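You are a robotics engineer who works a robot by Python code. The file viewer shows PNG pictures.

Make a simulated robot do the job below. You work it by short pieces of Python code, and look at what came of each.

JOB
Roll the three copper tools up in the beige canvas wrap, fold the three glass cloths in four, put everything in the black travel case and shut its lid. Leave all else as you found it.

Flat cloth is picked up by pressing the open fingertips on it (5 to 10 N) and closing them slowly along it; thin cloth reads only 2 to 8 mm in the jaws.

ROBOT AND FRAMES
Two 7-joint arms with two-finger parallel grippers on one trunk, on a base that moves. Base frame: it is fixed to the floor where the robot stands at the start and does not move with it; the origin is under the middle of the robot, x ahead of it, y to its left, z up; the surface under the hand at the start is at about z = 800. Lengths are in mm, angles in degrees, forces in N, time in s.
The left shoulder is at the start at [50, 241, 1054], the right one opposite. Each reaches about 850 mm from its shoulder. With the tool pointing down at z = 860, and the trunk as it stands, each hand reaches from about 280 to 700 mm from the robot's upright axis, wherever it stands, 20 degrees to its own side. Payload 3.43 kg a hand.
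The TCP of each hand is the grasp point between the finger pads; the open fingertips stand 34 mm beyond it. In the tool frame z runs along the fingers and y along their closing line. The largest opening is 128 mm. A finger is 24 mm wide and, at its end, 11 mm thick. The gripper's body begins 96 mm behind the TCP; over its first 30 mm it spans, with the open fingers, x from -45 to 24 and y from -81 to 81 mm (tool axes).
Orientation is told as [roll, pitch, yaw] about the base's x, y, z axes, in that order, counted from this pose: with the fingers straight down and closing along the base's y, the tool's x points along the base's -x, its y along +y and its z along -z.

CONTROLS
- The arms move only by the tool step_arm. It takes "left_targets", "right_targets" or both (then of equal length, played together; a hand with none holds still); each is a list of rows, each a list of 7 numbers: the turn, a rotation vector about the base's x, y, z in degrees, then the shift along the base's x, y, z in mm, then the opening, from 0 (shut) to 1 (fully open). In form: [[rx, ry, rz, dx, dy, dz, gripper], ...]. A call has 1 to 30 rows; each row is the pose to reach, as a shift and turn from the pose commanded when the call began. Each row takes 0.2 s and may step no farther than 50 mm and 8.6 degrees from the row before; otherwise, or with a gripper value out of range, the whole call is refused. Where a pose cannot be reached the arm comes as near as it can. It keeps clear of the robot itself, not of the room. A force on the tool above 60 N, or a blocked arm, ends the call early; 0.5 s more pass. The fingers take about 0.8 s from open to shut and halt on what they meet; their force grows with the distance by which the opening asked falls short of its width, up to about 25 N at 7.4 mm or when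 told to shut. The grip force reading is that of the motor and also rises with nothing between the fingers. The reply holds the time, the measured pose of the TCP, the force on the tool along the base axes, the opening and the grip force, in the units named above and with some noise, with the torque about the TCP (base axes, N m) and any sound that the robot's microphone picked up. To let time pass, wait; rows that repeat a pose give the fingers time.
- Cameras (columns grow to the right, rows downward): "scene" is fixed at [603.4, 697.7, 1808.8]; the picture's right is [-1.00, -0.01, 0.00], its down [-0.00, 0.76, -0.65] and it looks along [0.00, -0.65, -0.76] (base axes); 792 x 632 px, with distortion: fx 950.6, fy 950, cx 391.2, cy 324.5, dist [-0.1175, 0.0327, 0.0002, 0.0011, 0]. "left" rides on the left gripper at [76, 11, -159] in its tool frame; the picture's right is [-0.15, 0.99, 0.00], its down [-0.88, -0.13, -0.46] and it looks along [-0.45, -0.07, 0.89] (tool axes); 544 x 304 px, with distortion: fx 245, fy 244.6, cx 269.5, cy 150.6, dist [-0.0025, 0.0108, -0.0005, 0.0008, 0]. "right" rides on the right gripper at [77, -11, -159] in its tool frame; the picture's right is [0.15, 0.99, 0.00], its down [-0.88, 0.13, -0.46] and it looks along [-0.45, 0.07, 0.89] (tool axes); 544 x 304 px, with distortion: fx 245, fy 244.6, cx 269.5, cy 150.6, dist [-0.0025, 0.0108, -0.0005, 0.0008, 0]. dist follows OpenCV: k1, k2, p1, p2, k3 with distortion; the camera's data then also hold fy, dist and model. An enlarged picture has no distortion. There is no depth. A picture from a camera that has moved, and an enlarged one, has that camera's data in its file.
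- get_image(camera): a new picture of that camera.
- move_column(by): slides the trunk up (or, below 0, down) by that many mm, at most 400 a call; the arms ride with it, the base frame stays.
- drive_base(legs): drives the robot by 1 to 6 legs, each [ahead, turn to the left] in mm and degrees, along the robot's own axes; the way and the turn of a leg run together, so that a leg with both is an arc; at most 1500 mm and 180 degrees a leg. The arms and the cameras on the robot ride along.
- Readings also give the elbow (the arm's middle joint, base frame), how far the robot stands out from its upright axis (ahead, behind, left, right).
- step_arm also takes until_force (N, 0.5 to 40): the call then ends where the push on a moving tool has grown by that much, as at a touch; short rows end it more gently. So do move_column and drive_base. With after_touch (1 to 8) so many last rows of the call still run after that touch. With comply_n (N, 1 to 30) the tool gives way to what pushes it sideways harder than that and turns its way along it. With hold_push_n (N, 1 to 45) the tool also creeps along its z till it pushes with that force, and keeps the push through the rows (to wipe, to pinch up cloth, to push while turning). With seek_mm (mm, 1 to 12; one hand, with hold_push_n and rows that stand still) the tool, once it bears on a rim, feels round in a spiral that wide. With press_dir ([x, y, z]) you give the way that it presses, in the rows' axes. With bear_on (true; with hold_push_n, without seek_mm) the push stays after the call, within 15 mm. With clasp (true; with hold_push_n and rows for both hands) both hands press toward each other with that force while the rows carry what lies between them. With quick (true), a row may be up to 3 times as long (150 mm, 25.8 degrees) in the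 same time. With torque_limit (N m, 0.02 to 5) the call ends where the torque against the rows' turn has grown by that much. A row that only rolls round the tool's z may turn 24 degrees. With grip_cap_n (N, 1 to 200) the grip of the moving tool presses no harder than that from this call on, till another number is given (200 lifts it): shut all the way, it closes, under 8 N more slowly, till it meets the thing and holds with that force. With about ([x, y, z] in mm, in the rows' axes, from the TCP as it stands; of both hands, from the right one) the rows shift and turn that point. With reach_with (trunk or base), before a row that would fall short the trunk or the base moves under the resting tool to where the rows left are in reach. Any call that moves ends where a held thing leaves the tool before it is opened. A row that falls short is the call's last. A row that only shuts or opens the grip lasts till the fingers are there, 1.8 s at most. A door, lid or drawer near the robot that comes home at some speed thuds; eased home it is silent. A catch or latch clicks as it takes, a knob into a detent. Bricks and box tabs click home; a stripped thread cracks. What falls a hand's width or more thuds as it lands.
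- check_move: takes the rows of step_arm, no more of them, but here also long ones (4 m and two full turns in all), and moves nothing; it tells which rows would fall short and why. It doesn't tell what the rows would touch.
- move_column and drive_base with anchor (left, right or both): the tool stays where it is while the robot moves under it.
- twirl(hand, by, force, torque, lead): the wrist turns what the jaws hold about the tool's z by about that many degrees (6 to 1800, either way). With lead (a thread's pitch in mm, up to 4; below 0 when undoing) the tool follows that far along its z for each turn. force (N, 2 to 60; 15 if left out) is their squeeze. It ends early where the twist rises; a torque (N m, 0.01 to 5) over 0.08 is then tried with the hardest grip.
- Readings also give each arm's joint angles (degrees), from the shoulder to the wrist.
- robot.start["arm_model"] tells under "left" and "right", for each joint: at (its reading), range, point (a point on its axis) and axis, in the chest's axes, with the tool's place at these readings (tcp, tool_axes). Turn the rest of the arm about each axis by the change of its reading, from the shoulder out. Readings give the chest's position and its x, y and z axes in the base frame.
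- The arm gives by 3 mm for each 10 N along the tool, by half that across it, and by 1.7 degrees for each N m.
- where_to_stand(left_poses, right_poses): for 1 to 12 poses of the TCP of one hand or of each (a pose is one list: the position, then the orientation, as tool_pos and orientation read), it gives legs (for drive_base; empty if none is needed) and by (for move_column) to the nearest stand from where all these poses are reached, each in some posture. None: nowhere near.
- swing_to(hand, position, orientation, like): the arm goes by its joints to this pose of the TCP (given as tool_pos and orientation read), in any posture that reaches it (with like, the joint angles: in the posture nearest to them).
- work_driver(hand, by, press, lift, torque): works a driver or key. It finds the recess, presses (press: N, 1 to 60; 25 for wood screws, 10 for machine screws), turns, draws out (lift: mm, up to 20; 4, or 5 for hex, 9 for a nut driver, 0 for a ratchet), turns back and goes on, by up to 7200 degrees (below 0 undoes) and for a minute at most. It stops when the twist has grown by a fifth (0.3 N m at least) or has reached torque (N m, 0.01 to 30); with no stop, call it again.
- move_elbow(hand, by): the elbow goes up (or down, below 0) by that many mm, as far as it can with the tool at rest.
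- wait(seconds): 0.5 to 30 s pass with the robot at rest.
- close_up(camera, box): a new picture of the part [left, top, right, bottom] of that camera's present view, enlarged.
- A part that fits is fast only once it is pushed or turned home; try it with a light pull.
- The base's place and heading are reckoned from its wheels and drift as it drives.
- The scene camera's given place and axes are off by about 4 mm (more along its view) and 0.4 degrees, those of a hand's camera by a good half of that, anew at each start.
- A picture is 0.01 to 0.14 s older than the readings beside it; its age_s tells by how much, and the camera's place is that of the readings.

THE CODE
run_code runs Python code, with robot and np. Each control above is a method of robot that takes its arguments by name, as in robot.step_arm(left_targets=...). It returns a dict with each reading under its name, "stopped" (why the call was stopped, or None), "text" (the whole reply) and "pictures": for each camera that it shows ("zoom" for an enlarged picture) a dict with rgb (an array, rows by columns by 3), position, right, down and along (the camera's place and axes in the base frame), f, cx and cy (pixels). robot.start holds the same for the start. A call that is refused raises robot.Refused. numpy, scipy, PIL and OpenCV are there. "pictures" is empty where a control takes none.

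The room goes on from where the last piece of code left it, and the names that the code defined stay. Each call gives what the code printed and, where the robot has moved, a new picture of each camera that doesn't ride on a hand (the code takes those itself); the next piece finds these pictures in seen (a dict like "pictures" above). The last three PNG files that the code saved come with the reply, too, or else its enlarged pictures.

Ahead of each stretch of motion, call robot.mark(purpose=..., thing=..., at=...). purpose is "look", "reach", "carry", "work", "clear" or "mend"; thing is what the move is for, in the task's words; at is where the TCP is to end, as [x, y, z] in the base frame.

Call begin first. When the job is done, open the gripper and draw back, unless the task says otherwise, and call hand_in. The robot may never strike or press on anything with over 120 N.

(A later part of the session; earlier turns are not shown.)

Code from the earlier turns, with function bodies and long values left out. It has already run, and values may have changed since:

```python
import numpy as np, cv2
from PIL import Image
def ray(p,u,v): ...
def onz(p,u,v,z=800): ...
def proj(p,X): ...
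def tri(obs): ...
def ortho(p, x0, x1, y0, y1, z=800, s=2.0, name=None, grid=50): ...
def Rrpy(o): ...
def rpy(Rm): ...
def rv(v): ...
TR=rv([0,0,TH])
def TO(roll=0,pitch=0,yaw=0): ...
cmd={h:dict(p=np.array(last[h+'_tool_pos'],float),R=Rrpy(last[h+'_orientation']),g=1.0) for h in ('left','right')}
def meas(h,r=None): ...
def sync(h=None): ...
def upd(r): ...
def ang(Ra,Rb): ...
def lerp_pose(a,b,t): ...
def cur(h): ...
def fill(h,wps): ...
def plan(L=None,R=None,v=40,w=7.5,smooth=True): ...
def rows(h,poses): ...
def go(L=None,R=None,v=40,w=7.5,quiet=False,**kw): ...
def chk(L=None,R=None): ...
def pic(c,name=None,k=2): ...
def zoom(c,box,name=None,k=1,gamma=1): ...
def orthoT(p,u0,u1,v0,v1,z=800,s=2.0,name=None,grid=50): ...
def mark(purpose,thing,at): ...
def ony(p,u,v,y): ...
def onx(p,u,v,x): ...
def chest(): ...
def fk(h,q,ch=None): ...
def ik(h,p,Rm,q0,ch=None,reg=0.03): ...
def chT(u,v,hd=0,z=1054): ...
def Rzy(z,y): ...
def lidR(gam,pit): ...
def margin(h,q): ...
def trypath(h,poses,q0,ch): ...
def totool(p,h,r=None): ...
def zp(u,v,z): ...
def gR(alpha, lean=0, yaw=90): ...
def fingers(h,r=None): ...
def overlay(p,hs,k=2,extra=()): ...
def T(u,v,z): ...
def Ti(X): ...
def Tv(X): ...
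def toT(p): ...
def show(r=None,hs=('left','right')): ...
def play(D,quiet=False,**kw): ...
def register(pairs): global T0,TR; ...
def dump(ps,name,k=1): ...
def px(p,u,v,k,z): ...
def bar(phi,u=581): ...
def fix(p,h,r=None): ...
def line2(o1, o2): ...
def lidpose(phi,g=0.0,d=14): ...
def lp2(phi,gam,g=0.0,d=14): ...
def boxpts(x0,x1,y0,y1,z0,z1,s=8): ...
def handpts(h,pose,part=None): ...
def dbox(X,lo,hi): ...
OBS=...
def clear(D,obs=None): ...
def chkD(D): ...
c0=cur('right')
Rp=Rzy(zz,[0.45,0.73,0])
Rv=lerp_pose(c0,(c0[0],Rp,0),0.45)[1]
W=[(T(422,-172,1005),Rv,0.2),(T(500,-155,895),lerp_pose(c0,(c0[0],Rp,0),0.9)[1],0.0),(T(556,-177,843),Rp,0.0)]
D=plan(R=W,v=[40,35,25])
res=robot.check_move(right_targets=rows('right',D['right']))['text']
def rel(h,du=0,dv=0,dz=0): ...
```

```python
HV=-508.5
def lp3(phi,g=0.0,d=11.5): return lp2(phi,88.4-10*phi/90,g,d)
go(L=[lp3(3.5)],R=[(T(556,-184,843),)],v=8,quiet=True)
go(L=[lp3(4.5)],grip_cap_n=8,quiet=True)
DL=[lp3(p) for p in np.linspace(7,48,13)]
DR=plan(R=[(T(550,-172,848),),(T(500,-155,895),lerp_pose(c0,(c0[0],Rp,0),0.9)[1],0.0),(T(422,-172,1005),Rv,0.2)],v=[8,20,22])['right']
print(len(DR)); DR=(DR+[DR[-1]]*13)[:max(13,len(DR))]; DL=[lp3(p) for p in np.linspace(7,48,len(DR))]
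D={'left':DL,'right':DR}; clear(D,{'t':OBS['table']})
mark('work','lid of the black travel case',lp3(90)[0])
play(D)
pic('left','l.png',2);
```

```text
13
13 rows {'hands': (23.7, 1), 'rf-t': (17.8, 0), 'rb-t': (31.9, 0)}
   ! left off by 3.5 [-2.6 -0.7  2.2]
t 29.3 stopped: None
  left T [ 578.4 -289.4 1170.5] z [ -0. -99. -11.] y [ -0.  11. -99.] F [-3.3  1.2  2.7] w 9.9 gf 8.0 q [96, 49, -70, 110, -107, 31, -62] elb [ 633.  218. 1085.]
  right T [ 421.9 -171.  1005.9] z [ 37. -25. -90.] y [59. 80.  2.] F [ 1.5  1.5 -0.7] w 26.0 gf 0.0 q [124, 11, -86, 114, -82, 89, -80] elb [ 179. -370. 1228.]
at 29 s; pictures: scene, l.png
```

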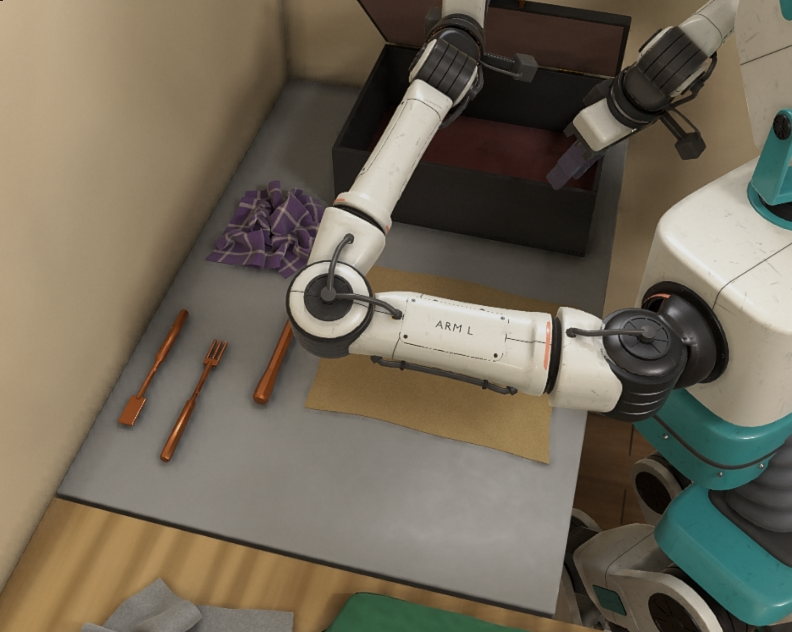

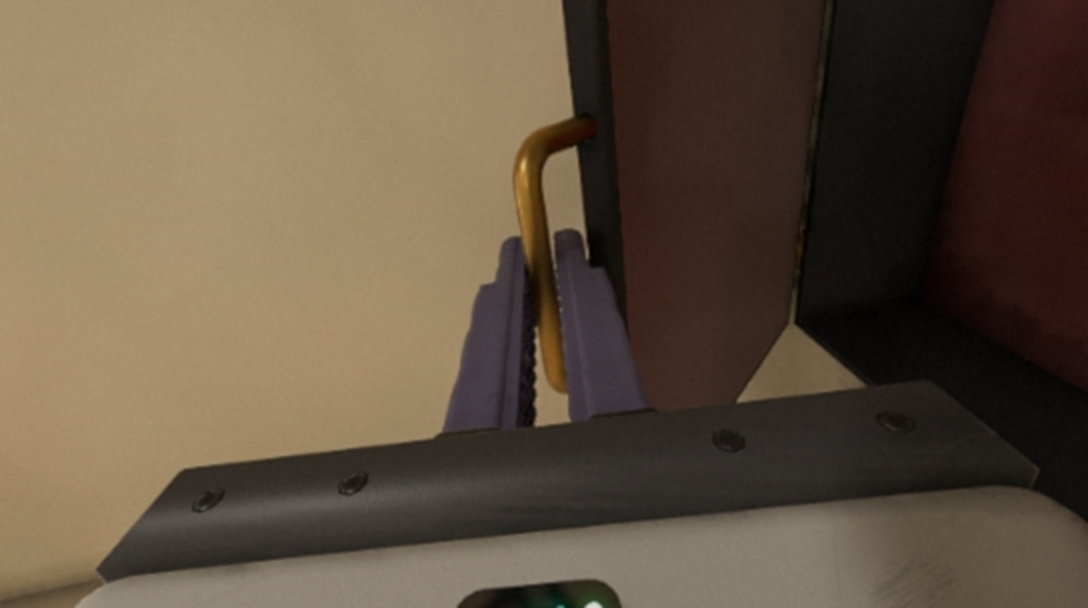

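```python
DL=[lp3(p) for p in (51,55,59.5,64,68.5,73,77,80.5,83.5,86,88)]
chkD({'left':DL})
play({'left':DL})
l=pic('left','l.png',2); L4=fix(l,'left')
zoom('scene',[320,0,640,256],'z1.png',1.5,0.6);
```

```text
every row is in reach
   ! left off by 9.7 [-6.5 -1.9  6.9]
t 32.0 stopped: None
  left T [ 574.5 -496.9 1252.8] z [ -0. -98. -19.] y [ -0.  19. -98.] F [-4.2 -1.4  6.1] w 9.9 gf 8.5 q [107, 3, -68, 48, -89, 39, -93] elb [ 547.   -3. 1154.]
at 32 s; pictures: scene, l.png, z1.png
```

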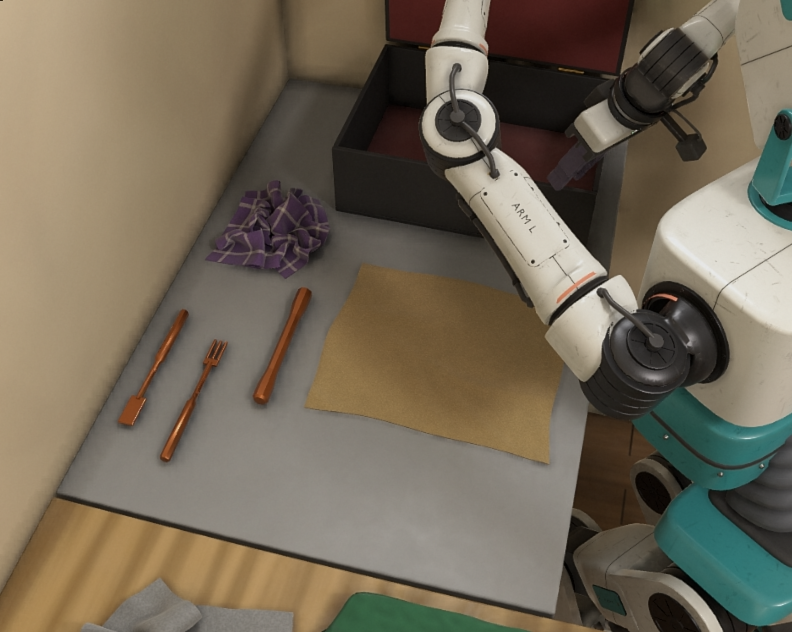

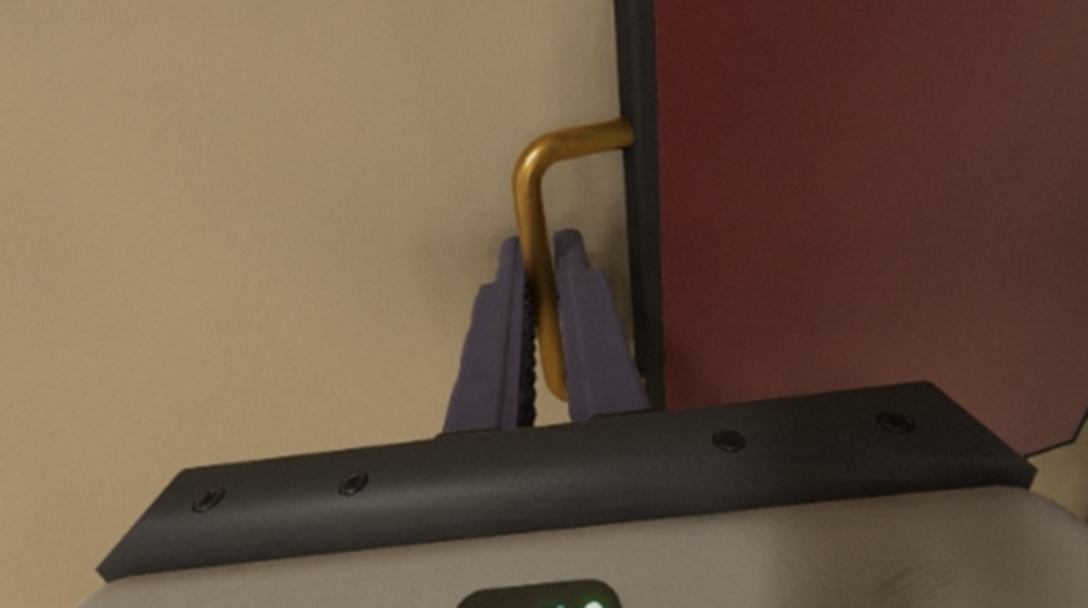

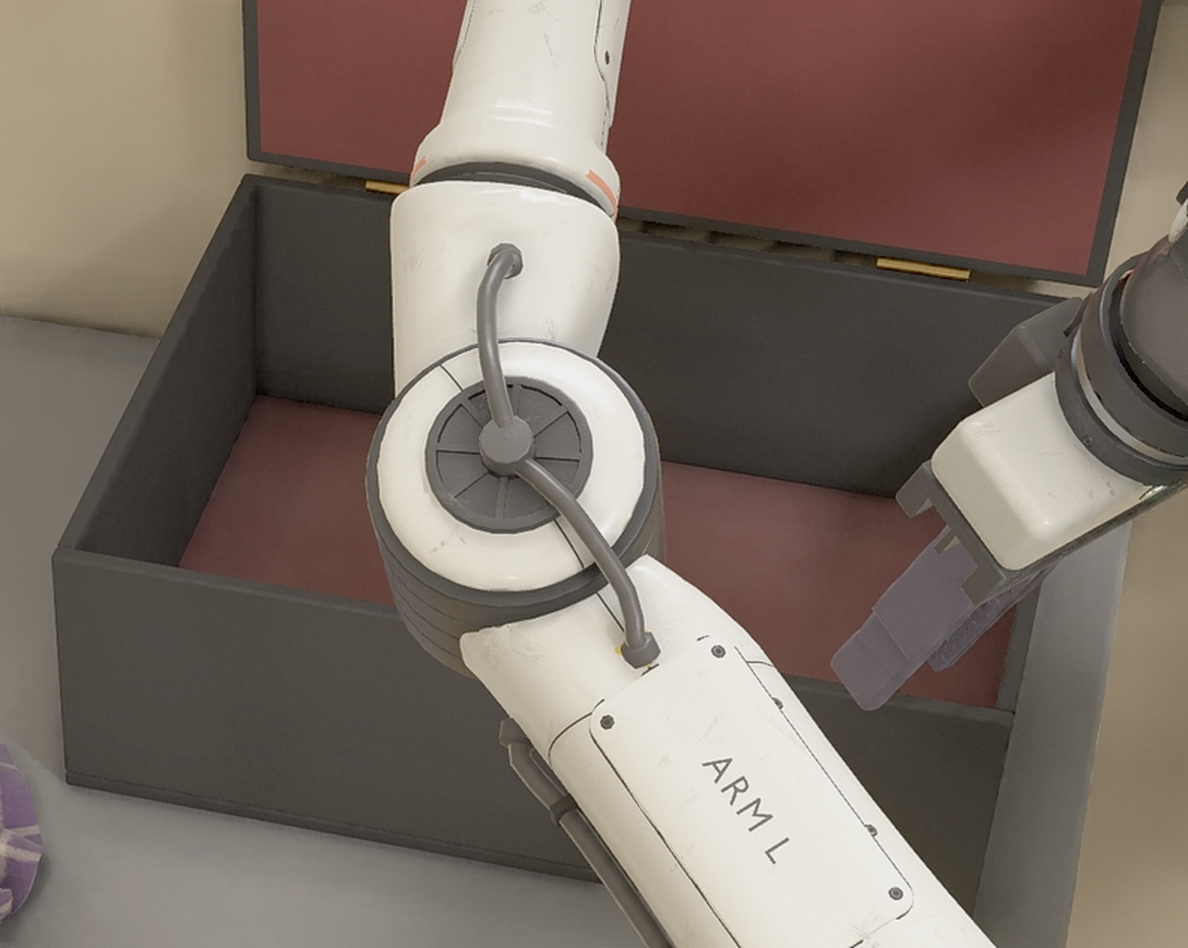

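```python
Rl=cmd['left']['R']
go(L=[(T(577,-504,1251),),(T(577,-508,1251),)],v=8,quiet=True)
mark('clear','lid of the black travel case',T(577,-440,1265))
go(L=[(None,None,0.2)],quiet=False)
l=pic('left','l.png',2)
```

```text
! left off by 4.1 [-2.7 -2.3  2. ]
   ! left off by 4.5 [-2.7 -2.5  2.7]
t 34.6 stopped: None
  left T [ 574.3 -510.5 1253.7] z [  0. -98. -19.] y [ -1.  19. -98.] F [ 0.7 -3.   0.2] w 25.9 gf 0.1 q [108, -1, -67, 41, -87, 40, -96] elb [ 531.  -17. 1158.]
at 35 s; pictures: scene, l.png
```

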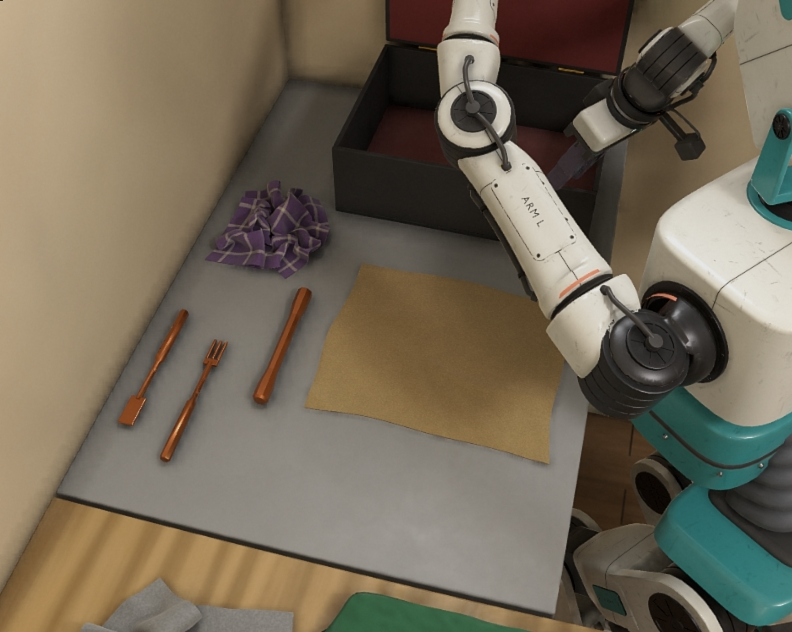

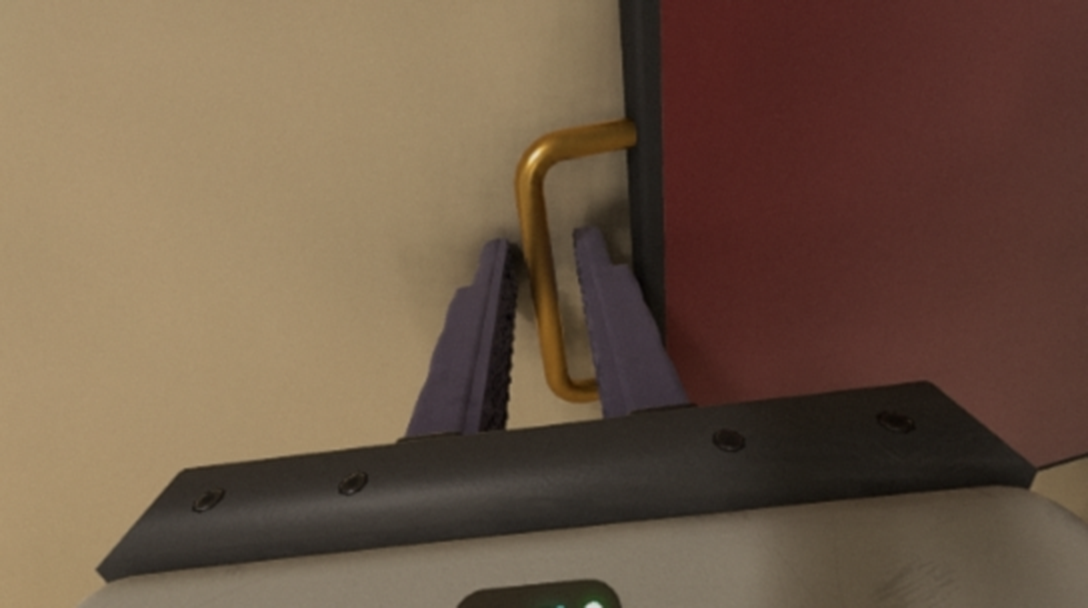

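```python
LIDOPEN=(Ti(meas('left')[0]),TR.T@meas('left')[1])
OBS={'case':([386,-510,700],[776,-221,923]),'lid':([386,-535,920],[776,-508,1215]),'table':OBS['table'],'wall':OBS['wall'],'rwall':OBS['rwall']}
p0=meas('left')[0]; Rl=cmd['left']['R']; Rm_=gR(0)
Rh=lerp_pose((p0,Rl,0),(p0,Rm_,0),0.5)[1]
W=[(cmd['left']['p']-Rl[:,2]*25,Rl,0.2),(cmd['left']['p']-Rl[:,2]*75,Rl,0.25),(T(680,-200,1110),Rh,0.4)]
W2=[(T(763,62,900),Rm_,0.4)]
D=plan(L=W+W2,v=[15,30,42,42]); clear(D); chkD(D)
mark('reach','copper muddler',T(763,62,838))
go(L=W,v=[15,30,42])
L5=fix(pic('left','l.png',2.5),'left')
```

```text
21 rows {'hands': (127.4, 7), 'lf-lid': (8.4, 0), 'lf-rwall': (16.2, 0)}
every row is in reach
   ! left off by 4.2 [-0.9 -3.3 -2.5]
t 37.5 stopped: None
  left T [ 679.1 -203.3 1107.5] z [ 29. -61. -74.] y [-68.  41. -61.] F [ 0.6 -2.7  0.8] w 51.0 gf 0.1 q [113, 46, -79, 95, -91, 77, -35] elb [ 620.  212. 1149.]
at 37 s; pictures: scene, l.png
```

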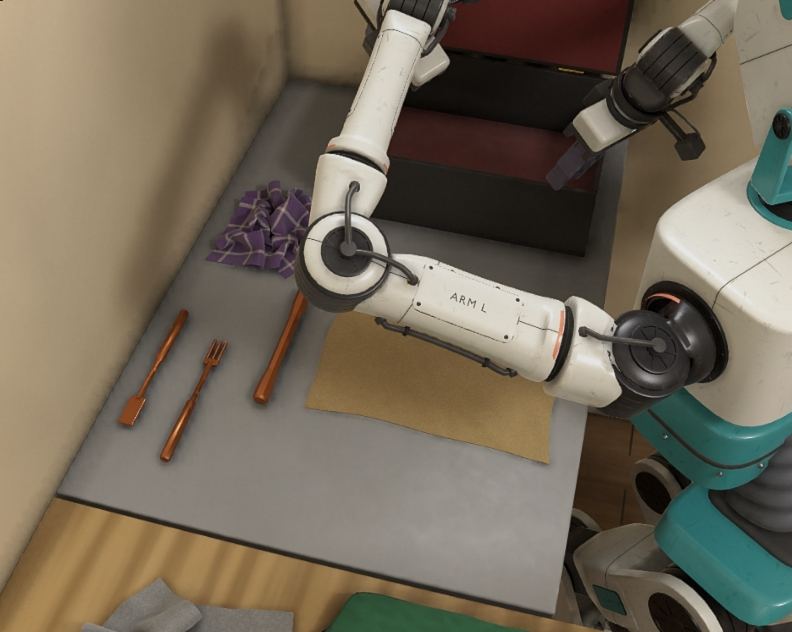

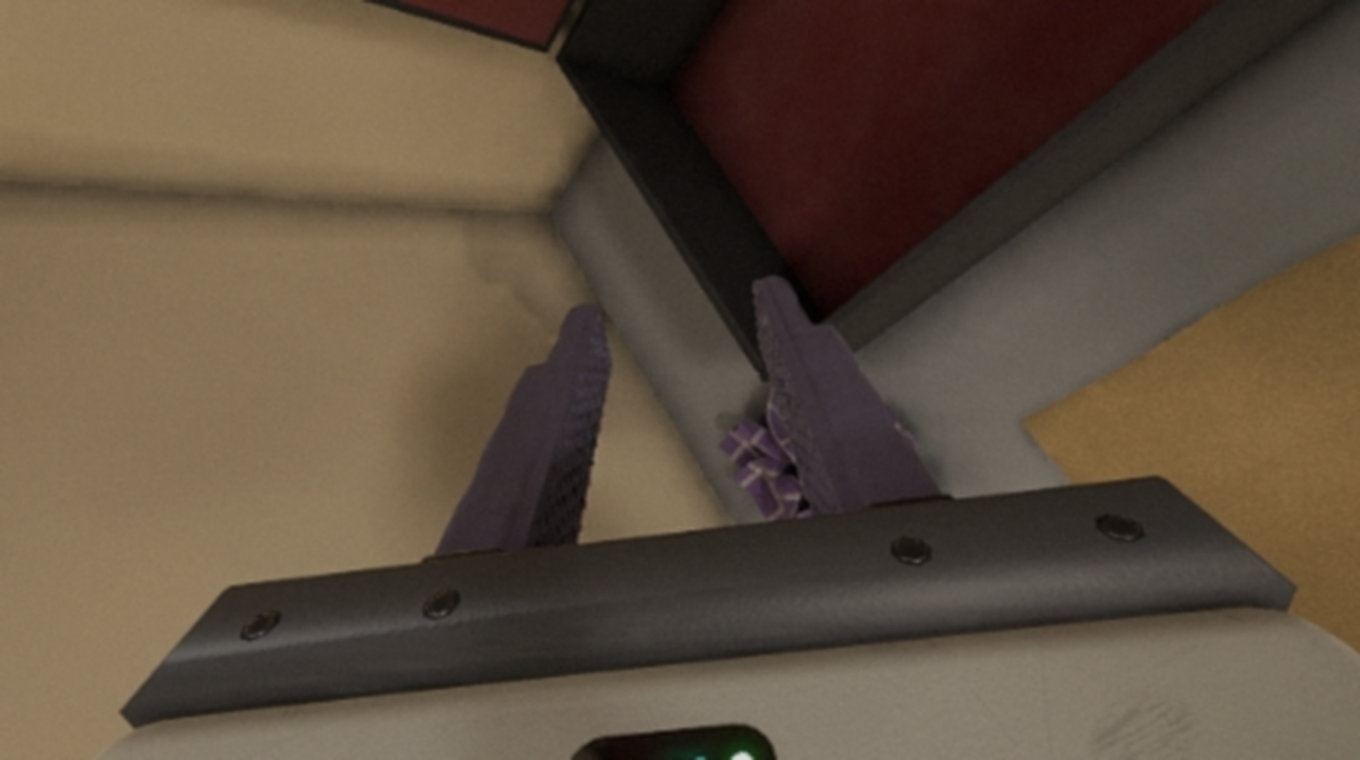

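```python
sync()
go(L=[(T(763,62,895),gR(0),0.4)],v=42)
L6=fix(pic('left'),'left')
Image.fromarray(overlay(L6,['left'],2.5,[T(762,62,812),T(761,160,812),T(764,-36,812),T(849,184,808),T(918.5,129,808)])).save('l.png')
orthoT(L6,600,1000,-100,350,810,2.5,'o.png',25)
pic('right','r.png',2);
```

```text
t 39.9 stopped: None
  left T [762.6  62.6 895.2] z [  -0.    0. -100.] y [-100.    0.    0.] F [ 2.  -0.9 -0.1] w 51.0 gf 0.0 q [102, 67, -92, 89, -86, 99, -28] elb [ 608.  314. 1083.]
at 40 s; pictures: scene, l.png, o.png, r.png
```

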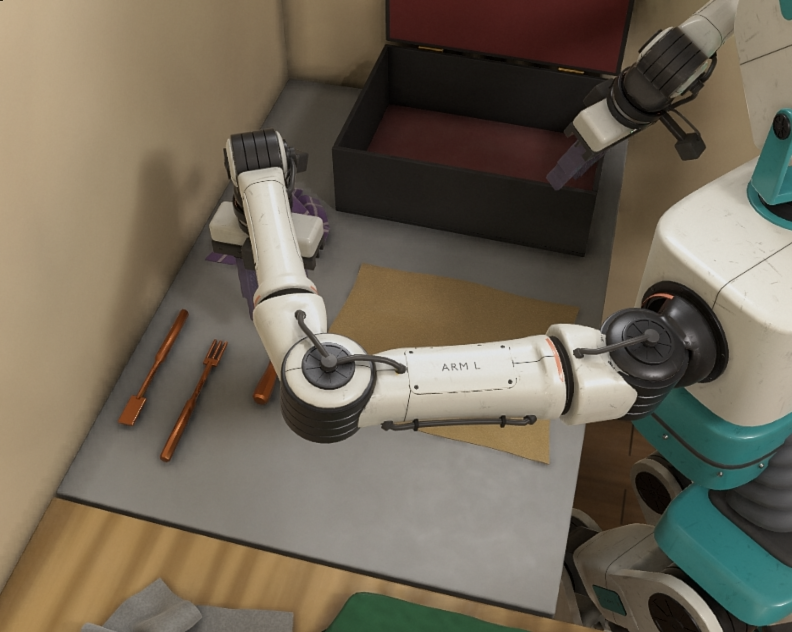

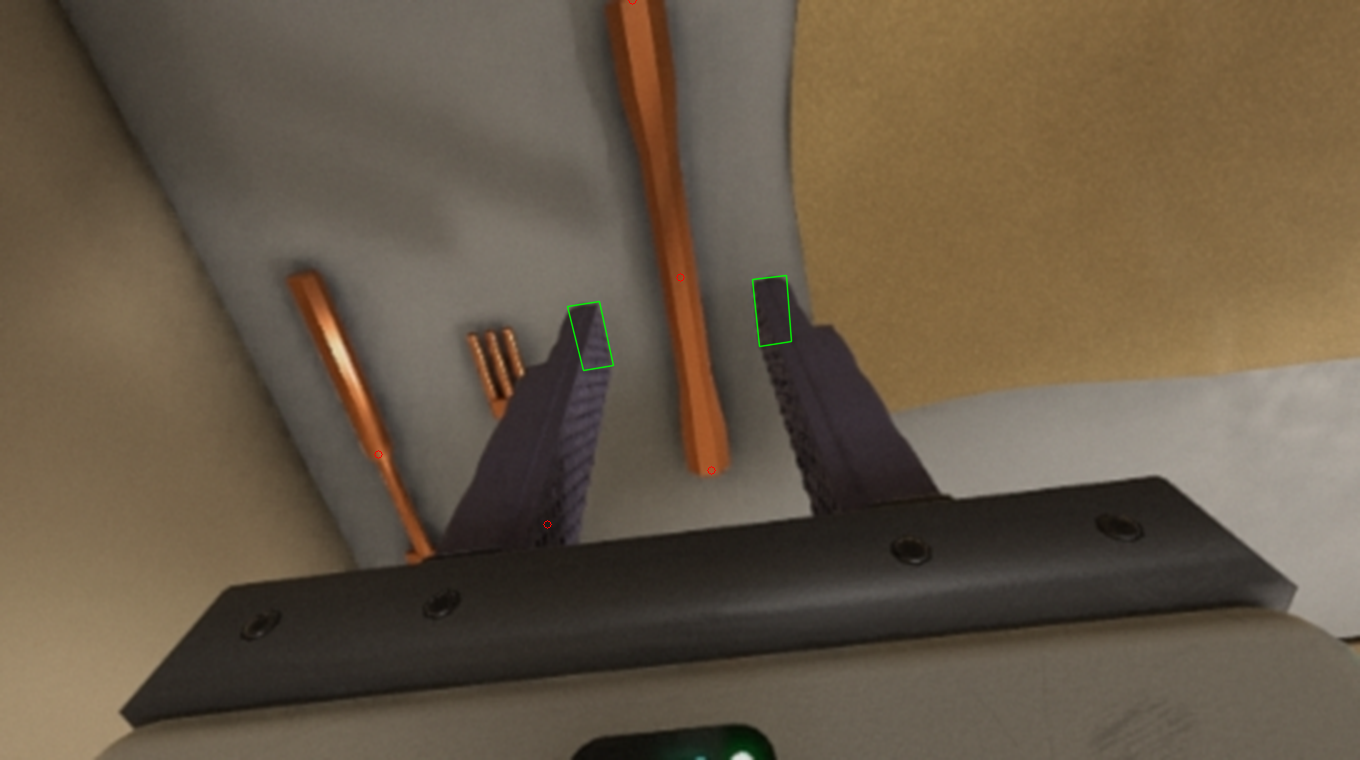

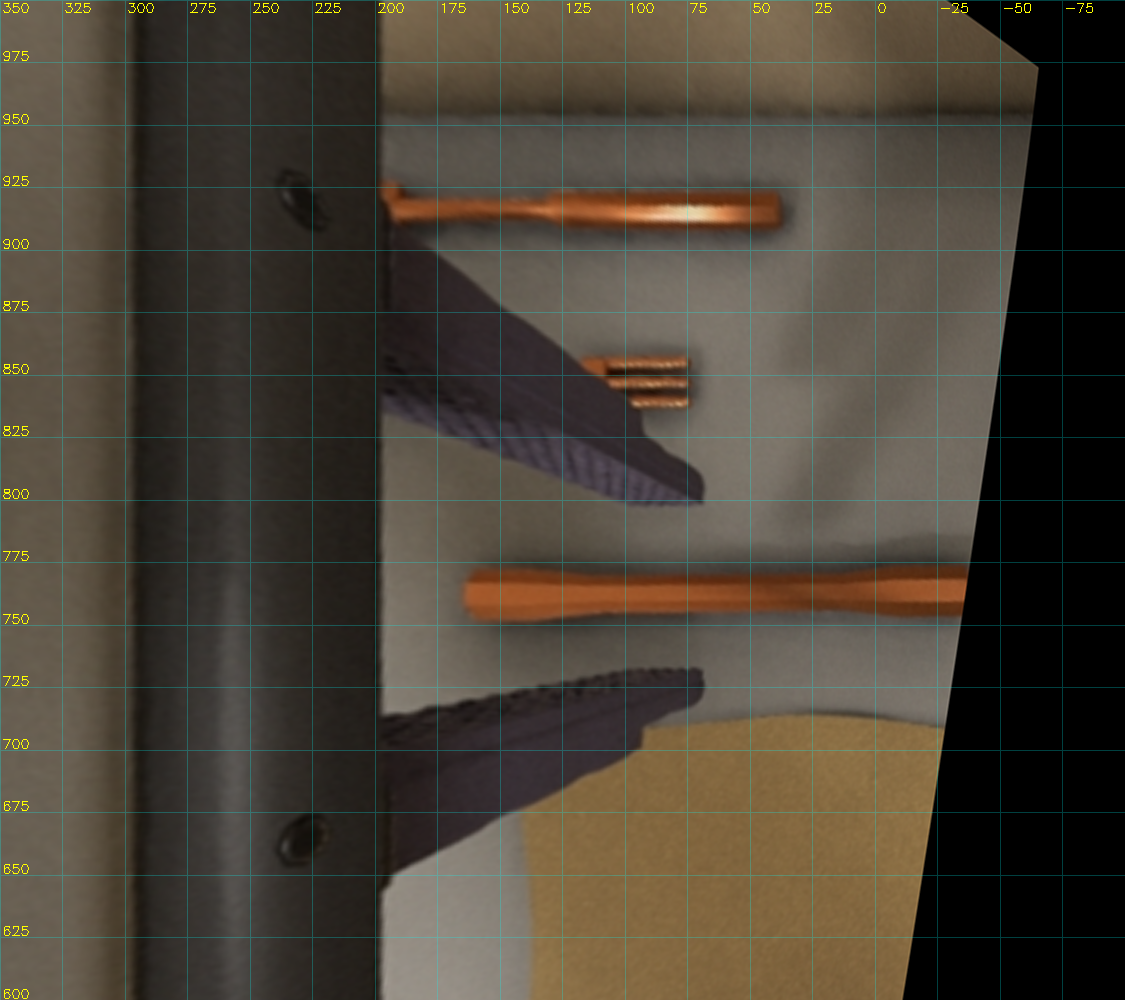

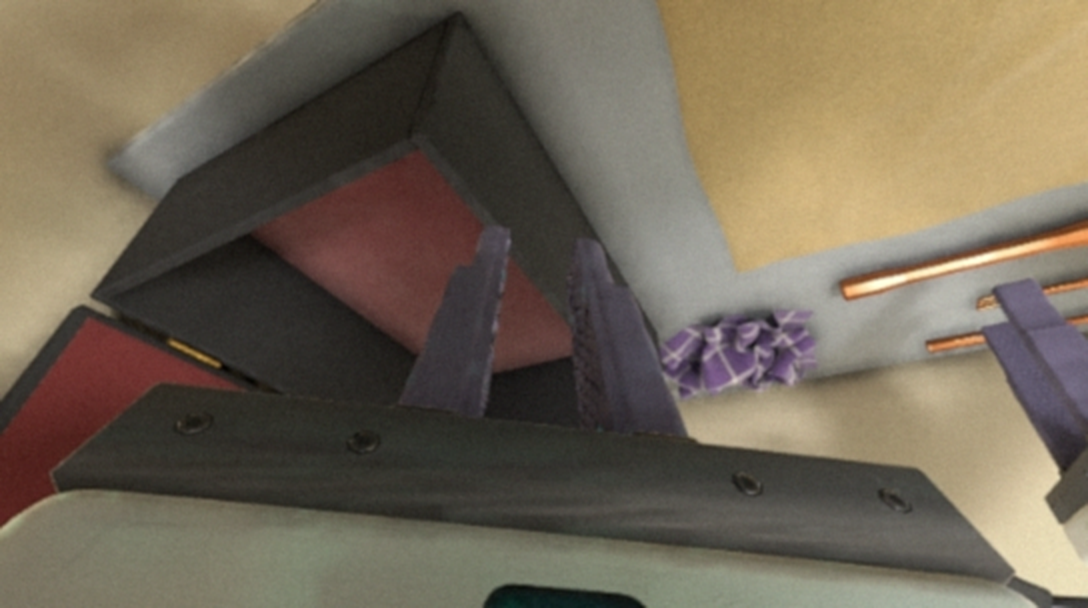

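```python
go(L=[(T(763,62,860),None,0.36),(T(763,62,838),None,0.36)],v=[30,14],quiet=True)
r=go(L=[(None,None,0.0)],grip_cap_n=200)
if 12<r['left_gripper_width']<26:
    mark('carry','copper muddler',T(556,13,841))
    Ry=TR@rv([0,0,-0.6])@TR.T@gR(0)
    go(L=[(T(760,61,858),),(T(730,54,880),),(T(590,20,880),Ry),(T(556,13,860),Ry),(T(556,13,841.5),Ry)],v=[20,35,45,35,10])
    pic('left','l.png',2)
```

```text
t 42.1 stopped: None
  left T [763.   62.7 837.9] z [  -0.    0. -100.] y [-100.    0.    0.] F [ 1.2 -1.4  0. ] w 14.3 gf 25.1 q [95, 68, -94, 90, -88, 92, -28] elb [ 607.  318. 1066.]
t 44.9 stopped: None
  left T [555.2  13.5 841. ] z [  -0.    0. -100.] y [-100.    2.    0.] F [ 0.2 -0.8 -2.3] w 14.3 gf 25.2 q [99, 66, -95, 130, -85, 90, 13] elb [ 611.  309. 1075.]
at 45 s; pictures: scene, l.png
```

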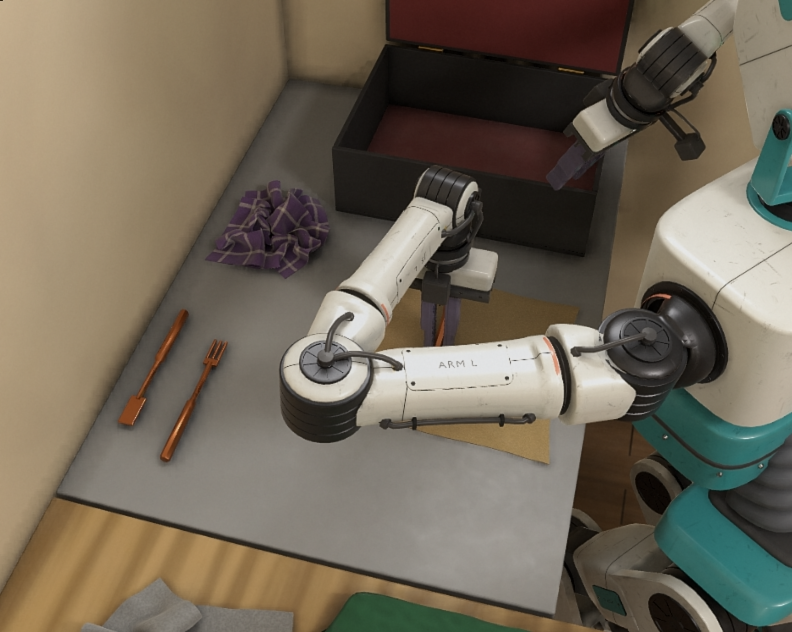

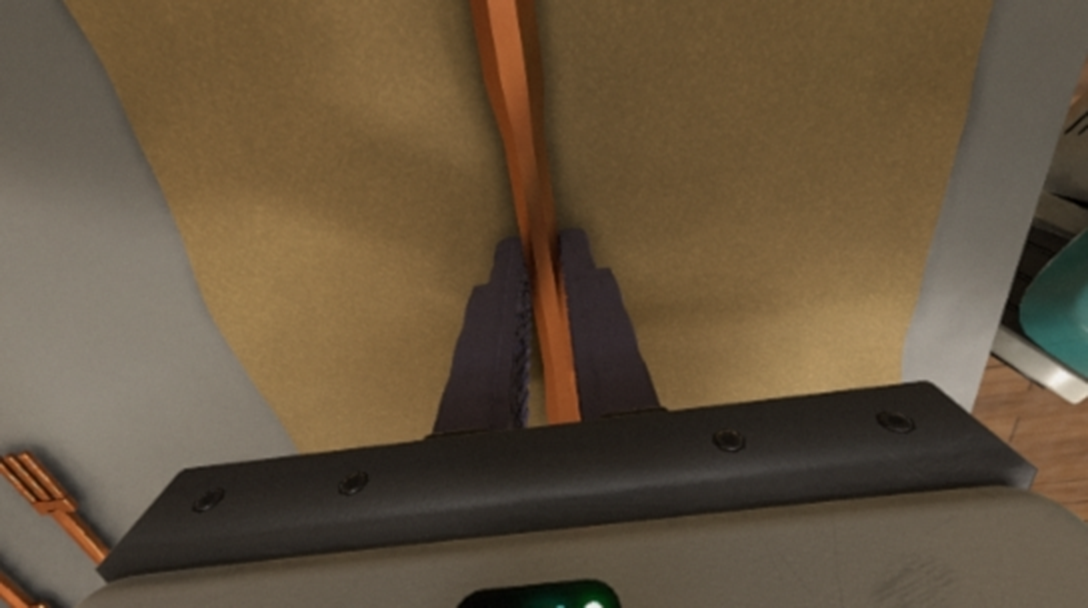

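```python
mark('clear','copper muddler',T(556,13,890))
go(L=[(T(556,13,840.5),None,0.22)],quiet=True)
mark('reach','copper fork',T(849,200,836))
W=[(T(556,13,862),None,0.25),(T(580,28,890),None,0.3),(T(825,186,892),gR(0),0.32),(T(849,200,875),gR(0),0.32)]
D=plan(L=W,v=[25,40,45,30]); clear(D); play(D)
L7=fix(pic('left'),'left')
orthoT(L7,750,1000,50,350,808,3,'o.png',25);
```

```text
11 rows {'hands': (98.2, 0), 'lf-table': (28.0, 0), 'lb-wall': (47.0, 10)}
t 48.3 stopped: None
  left T [848.8 200.3 875. ] z [  -0.    0. -100.] y [-100.    1.    0.] F [ 0.4 -2.2  0.8] w 41.3 gf 0.1 q [100, 75, -92, 68, -90, 98, -57] elb [ 591.  349. 1072.]
at 48 s; pictures: scene, o.png
```

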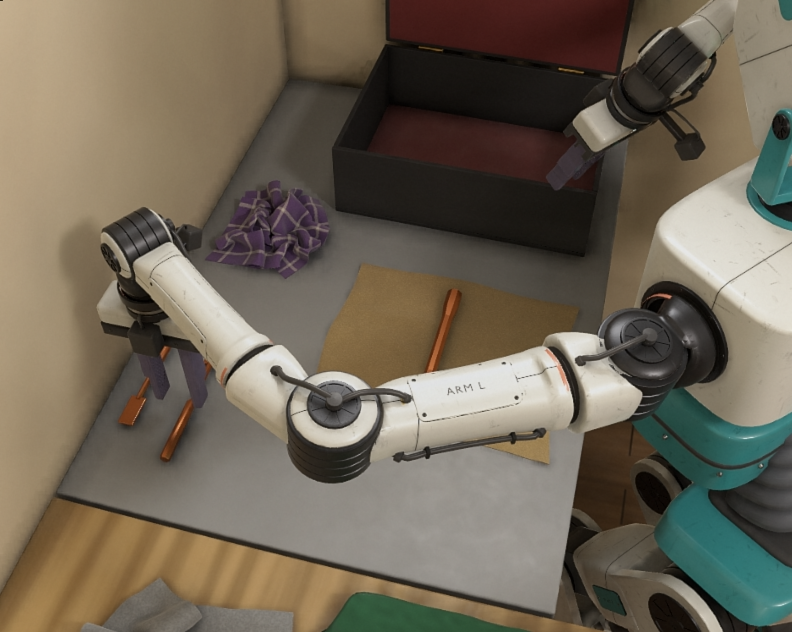

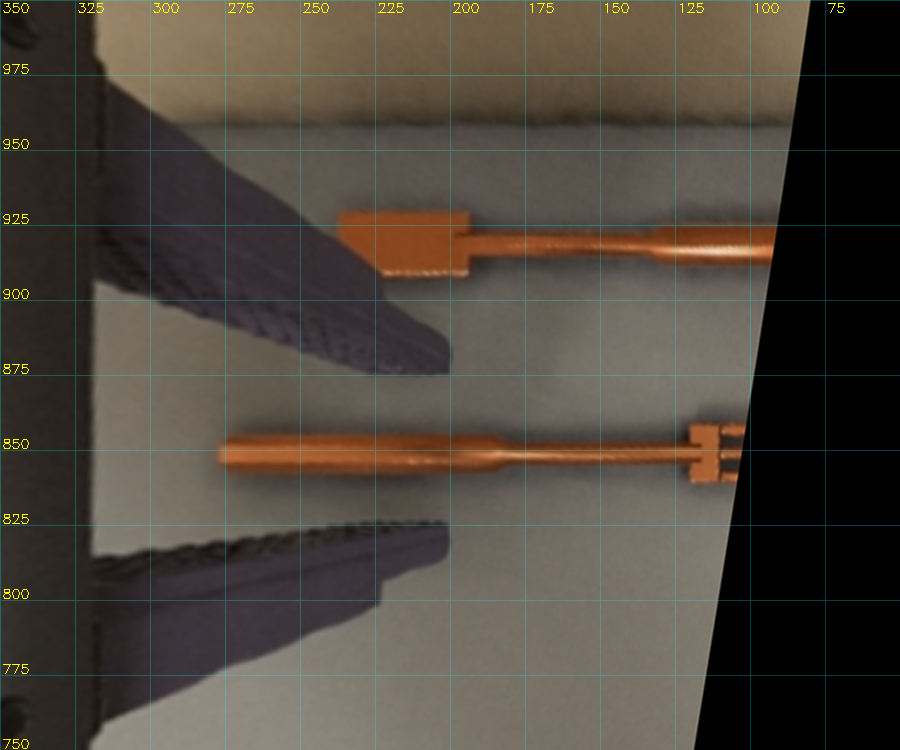

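```python
sc=toT(seen['scene']); print('muddler',onz(sc,454,293,813),onz(sc,433,366,813))
go(L=[(T(849,202,850),None,0.3),(T(849,202,835.7),None,0.3)],v=[25,10],quiet=True)
r=go(L=[(None,None,0.0)])
if 9<r['left_gripper_width']<17:
    mark('carry','copper fork',T(585.5,39.5,839))
    go(L=[(T(847,201,855),),(T(820,185,880),),(T(610,52,882),),(T(586,39.5,862),),(T(586,39.5,839),)],v=[20,35,45,30,10])
    l=fix(pic('left','l.png',2),'left'); orthoT(l,480,720,-130,170,810,3,'o.png',25)
```

```text
muddler [557.  -86.6 813. ] [556.4  50.  813. ]
t 50.2 stopped: None
  left T [848.7 202.6 836.2] z [  -0.    0. -100.] y [-100.    0.    0.] F [-1.3 -0.3 -0.6] w 12.2 gf 25.0 q [95, 76, -93, 69, -90, 92, -56] elb [ 589.  353. 1062.]
t 53.4 stopped: None
  left T [585.9  39.6 839. ] z [  -0.    0. -100.] y [-100.    0.    0.] F [ 0.8 -0.7  0.3] w 12.2 gf 24.8 q [97, 73, -94, 128, -86, 91, 6] elb [ 597.  339. 1068.]
at 53 s; pictures: scene, l.png, o.png
```

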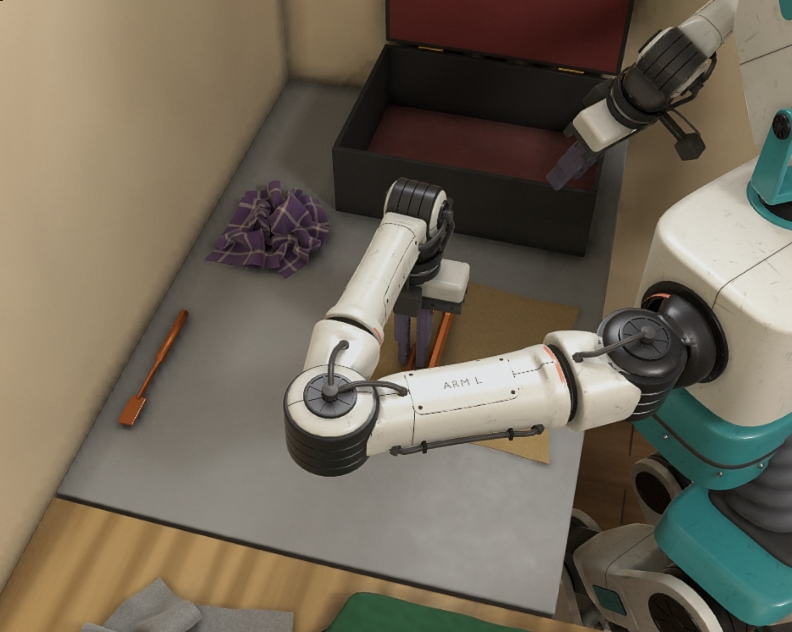

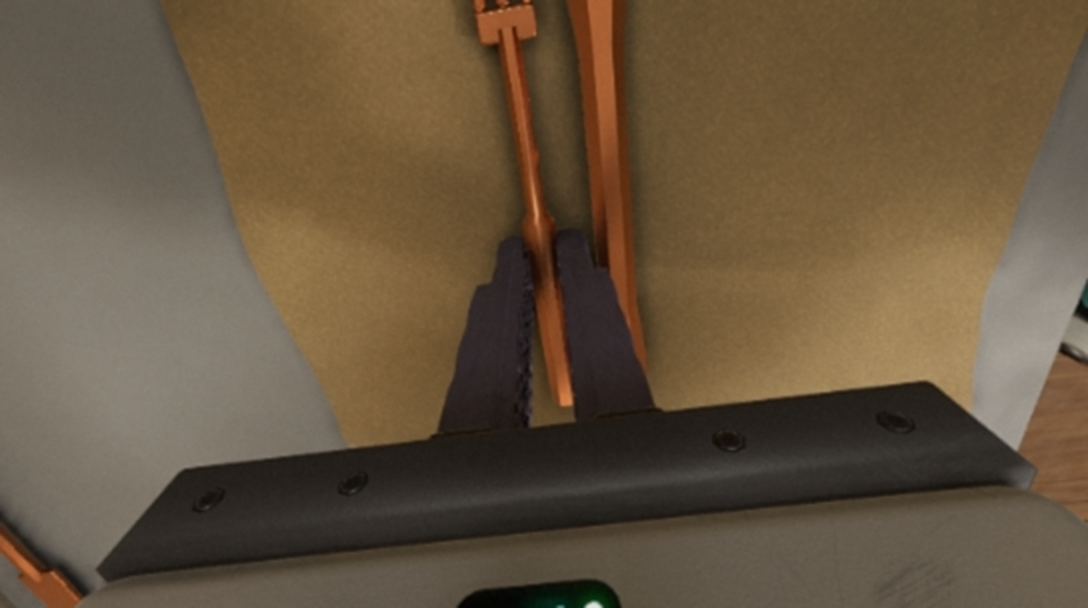

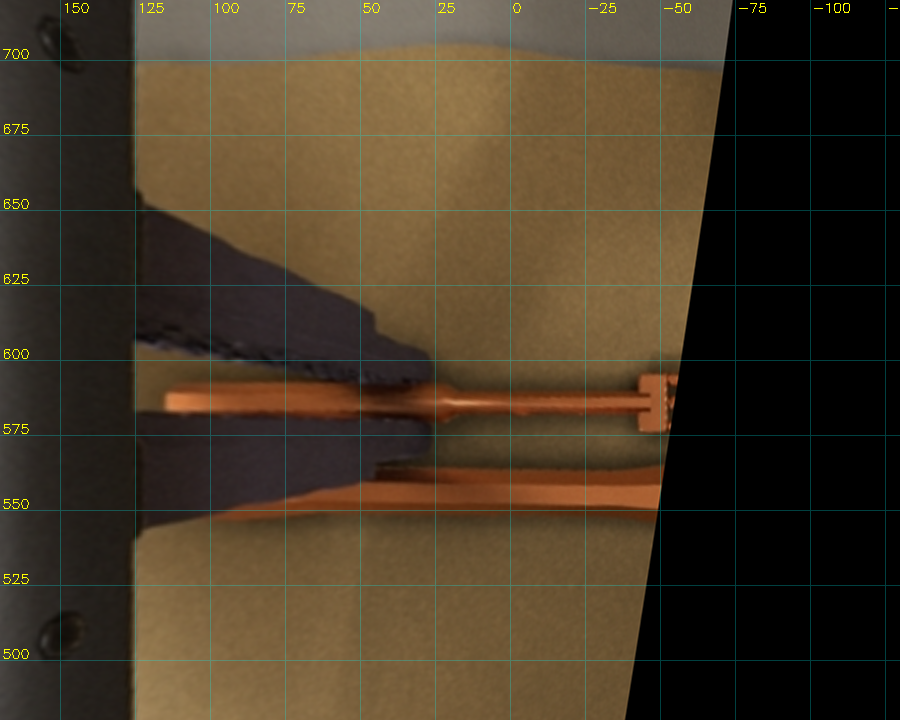

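```python
mark('clear','copper fork',T(585,39.5,880))
go(L=[(T(585,39.5,838.5),None,0.15)],quiet=True)
Rs=gR(14); tip=T(919,115,804.5); gs=tip-Rs[:,2]*34
mark('reach','copper spatula',gs)
W=[(T(585,39.5,862),None,0.15),(T(610,46,885),None,0.18),(T(860,108,890),Rs,0.18),(gs-Rs[:,2]*30,Rs,0.18)]
D=plan(L=W+[(gs,)],v=[25,40,45,25,10]); clear(D)
go(L=W,v=[25,40,45,25])
l=fix(pic('left','l.png',2),'left'); orthoT(l,820,1000,0,270,807,4,'o.png',25)
zoom('scene',[60,200,260,440],'z1.png',1.3);
```

```text
13 rows {'hands': (132.9, 0), 'lf-table': (-0.9, 12), 'lf-wall': (19.1, 12), 'lb-wall': (10.4, 12)}
t 57.0 stopped: None
  left T [903.1 115.9 867. ] z [ 24.   0. -97.] y [-97.   0. -24.] F [-0.5 -1.4  1.1] w 23.2 gf 0.1 q [99, 65, -96, 68, -97, 84, -47] elb [ 613.  303. 1076.]
at 57 s; pictures: scene, l.png, o.png, z1.png
```

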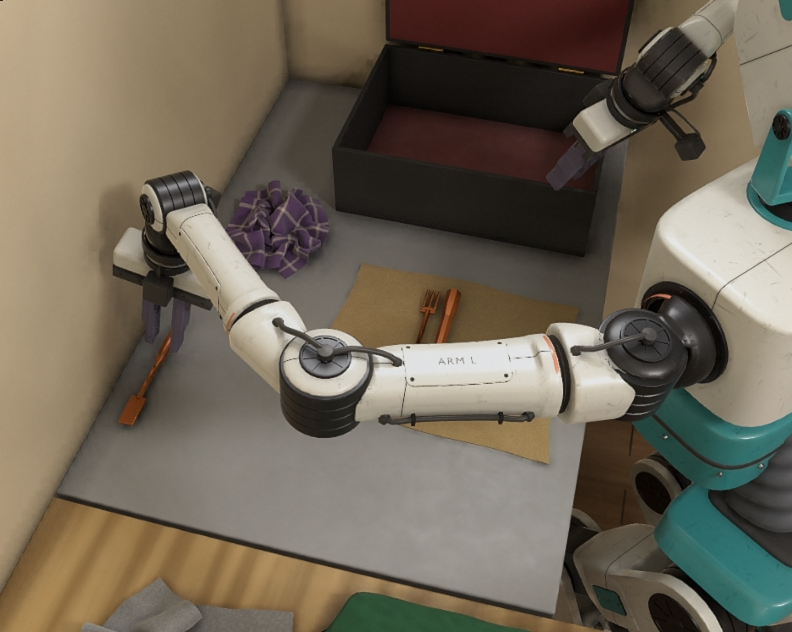

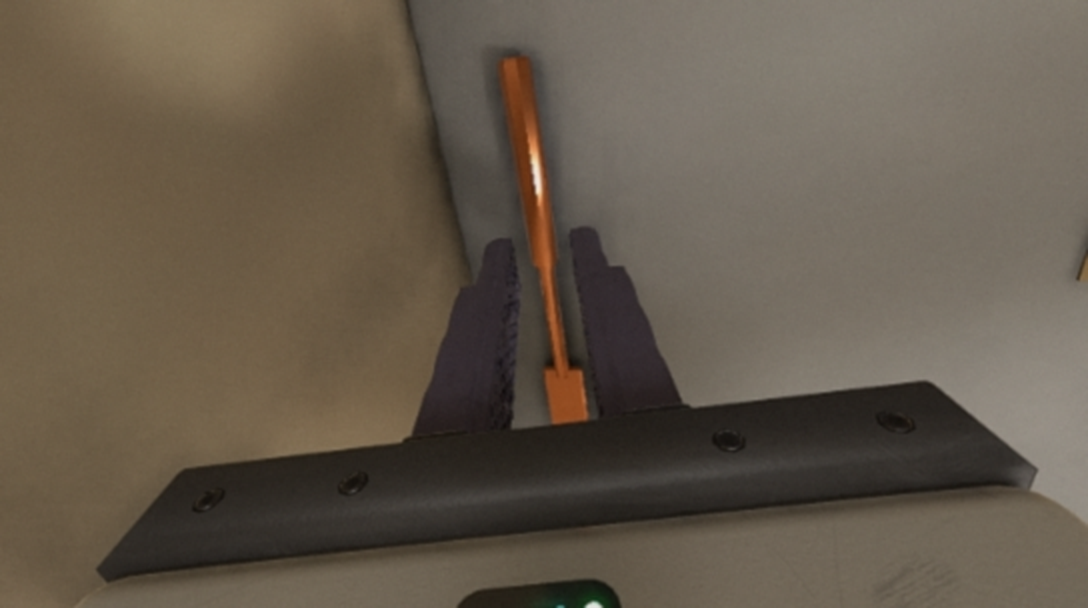

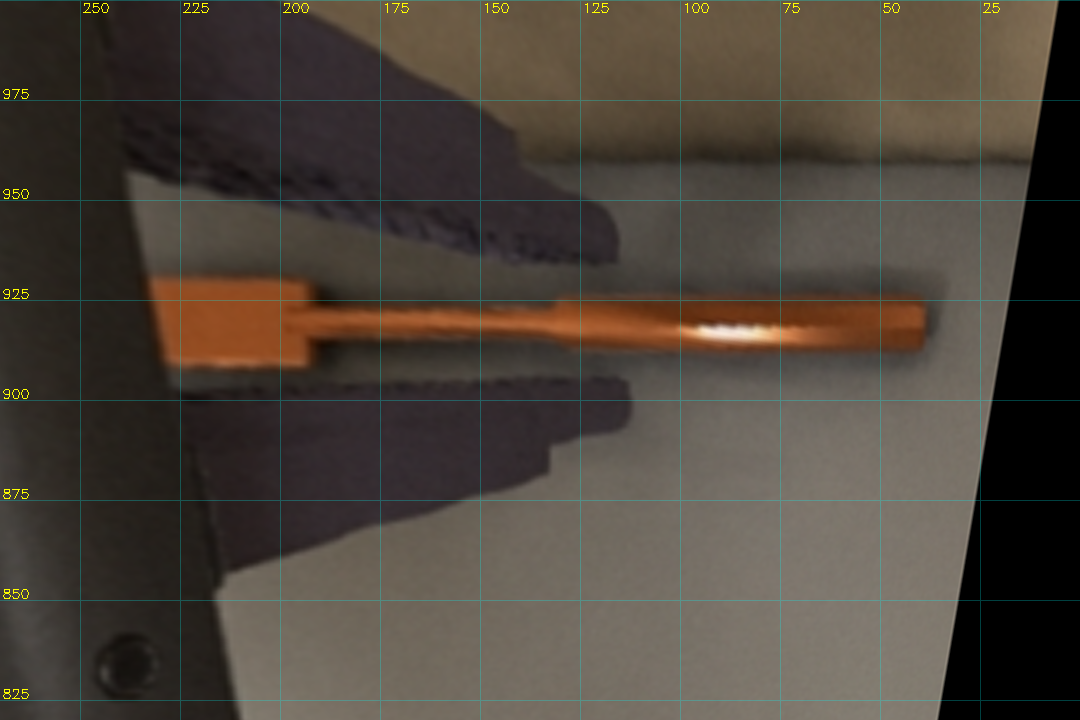

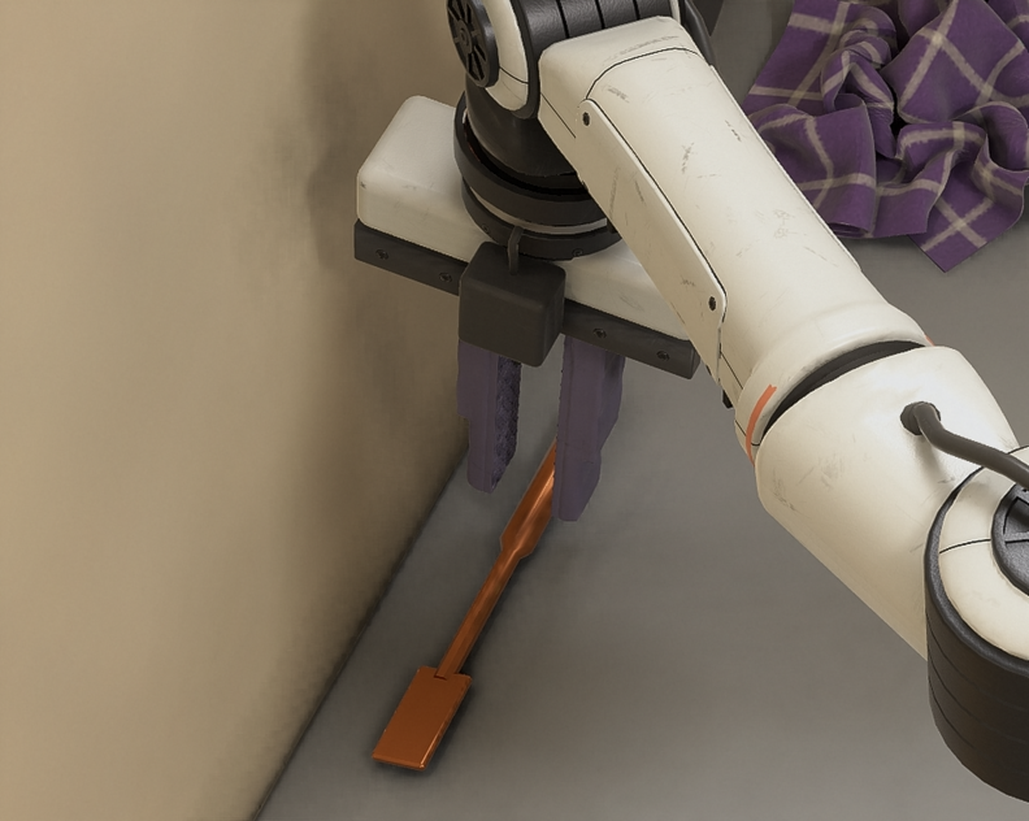

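```python
gs=T(919.3,114,803.6)-Rs[:,2]*34
go(L=[(gs-Rs[:,2]*10,),(gs,)],v=[20,6])
r=go(L=[(None,None,0.0)])
if 9<r['left_gripper_width']<17:
    mark('carry','copper spatula',T(610,-11,838))
    go(L=[(gs-Rs[:,2]*14,),(T(880,108,875),),(T(640,2,880),gR(0)),(T(611,-11,858),gR(0))],v=[14,35,45,30])
    l=fix(pic('left','l.png',2),'left'); orthoT(l,480,720,-130,170,812,3,'o.png',25)
```

```text
t 58.1 stopped: None
  left T [909.9 114.4 838.6] z [ 24.   0. -97.] y [-97.   0. -24.] F [-1.2 -1.8  5.4] w 23.2 gf 0.2 q [95, 64, -96, 65, -97, 80, -48] elb [ 616.  298. 1067.]
t 58.9 stopped: None
  left T [910.6 114.2 838.1] z [ 24.  -0. -97.] y [-97.   0. -24.] F [ 1.4 -1.4  3.8] w 12.7 gf 25.0 q [95, 64, -96, 65, -97, 80, -48] elb [ 616.  297. 1067.]
t 61.6 stopped: None
  left T [610.6 -10.9 858.1] z [  -0.    0. -100.] y [-100.    0.    0.] F [ 0.7 -0.2 -1.2] w 12.7 gf 24.8 q [98, 62, -92, 117, -84, 93, 5] elb [ 618.  288. 1077.]
at 62 s; pictures: scene, l.png, o.png
```

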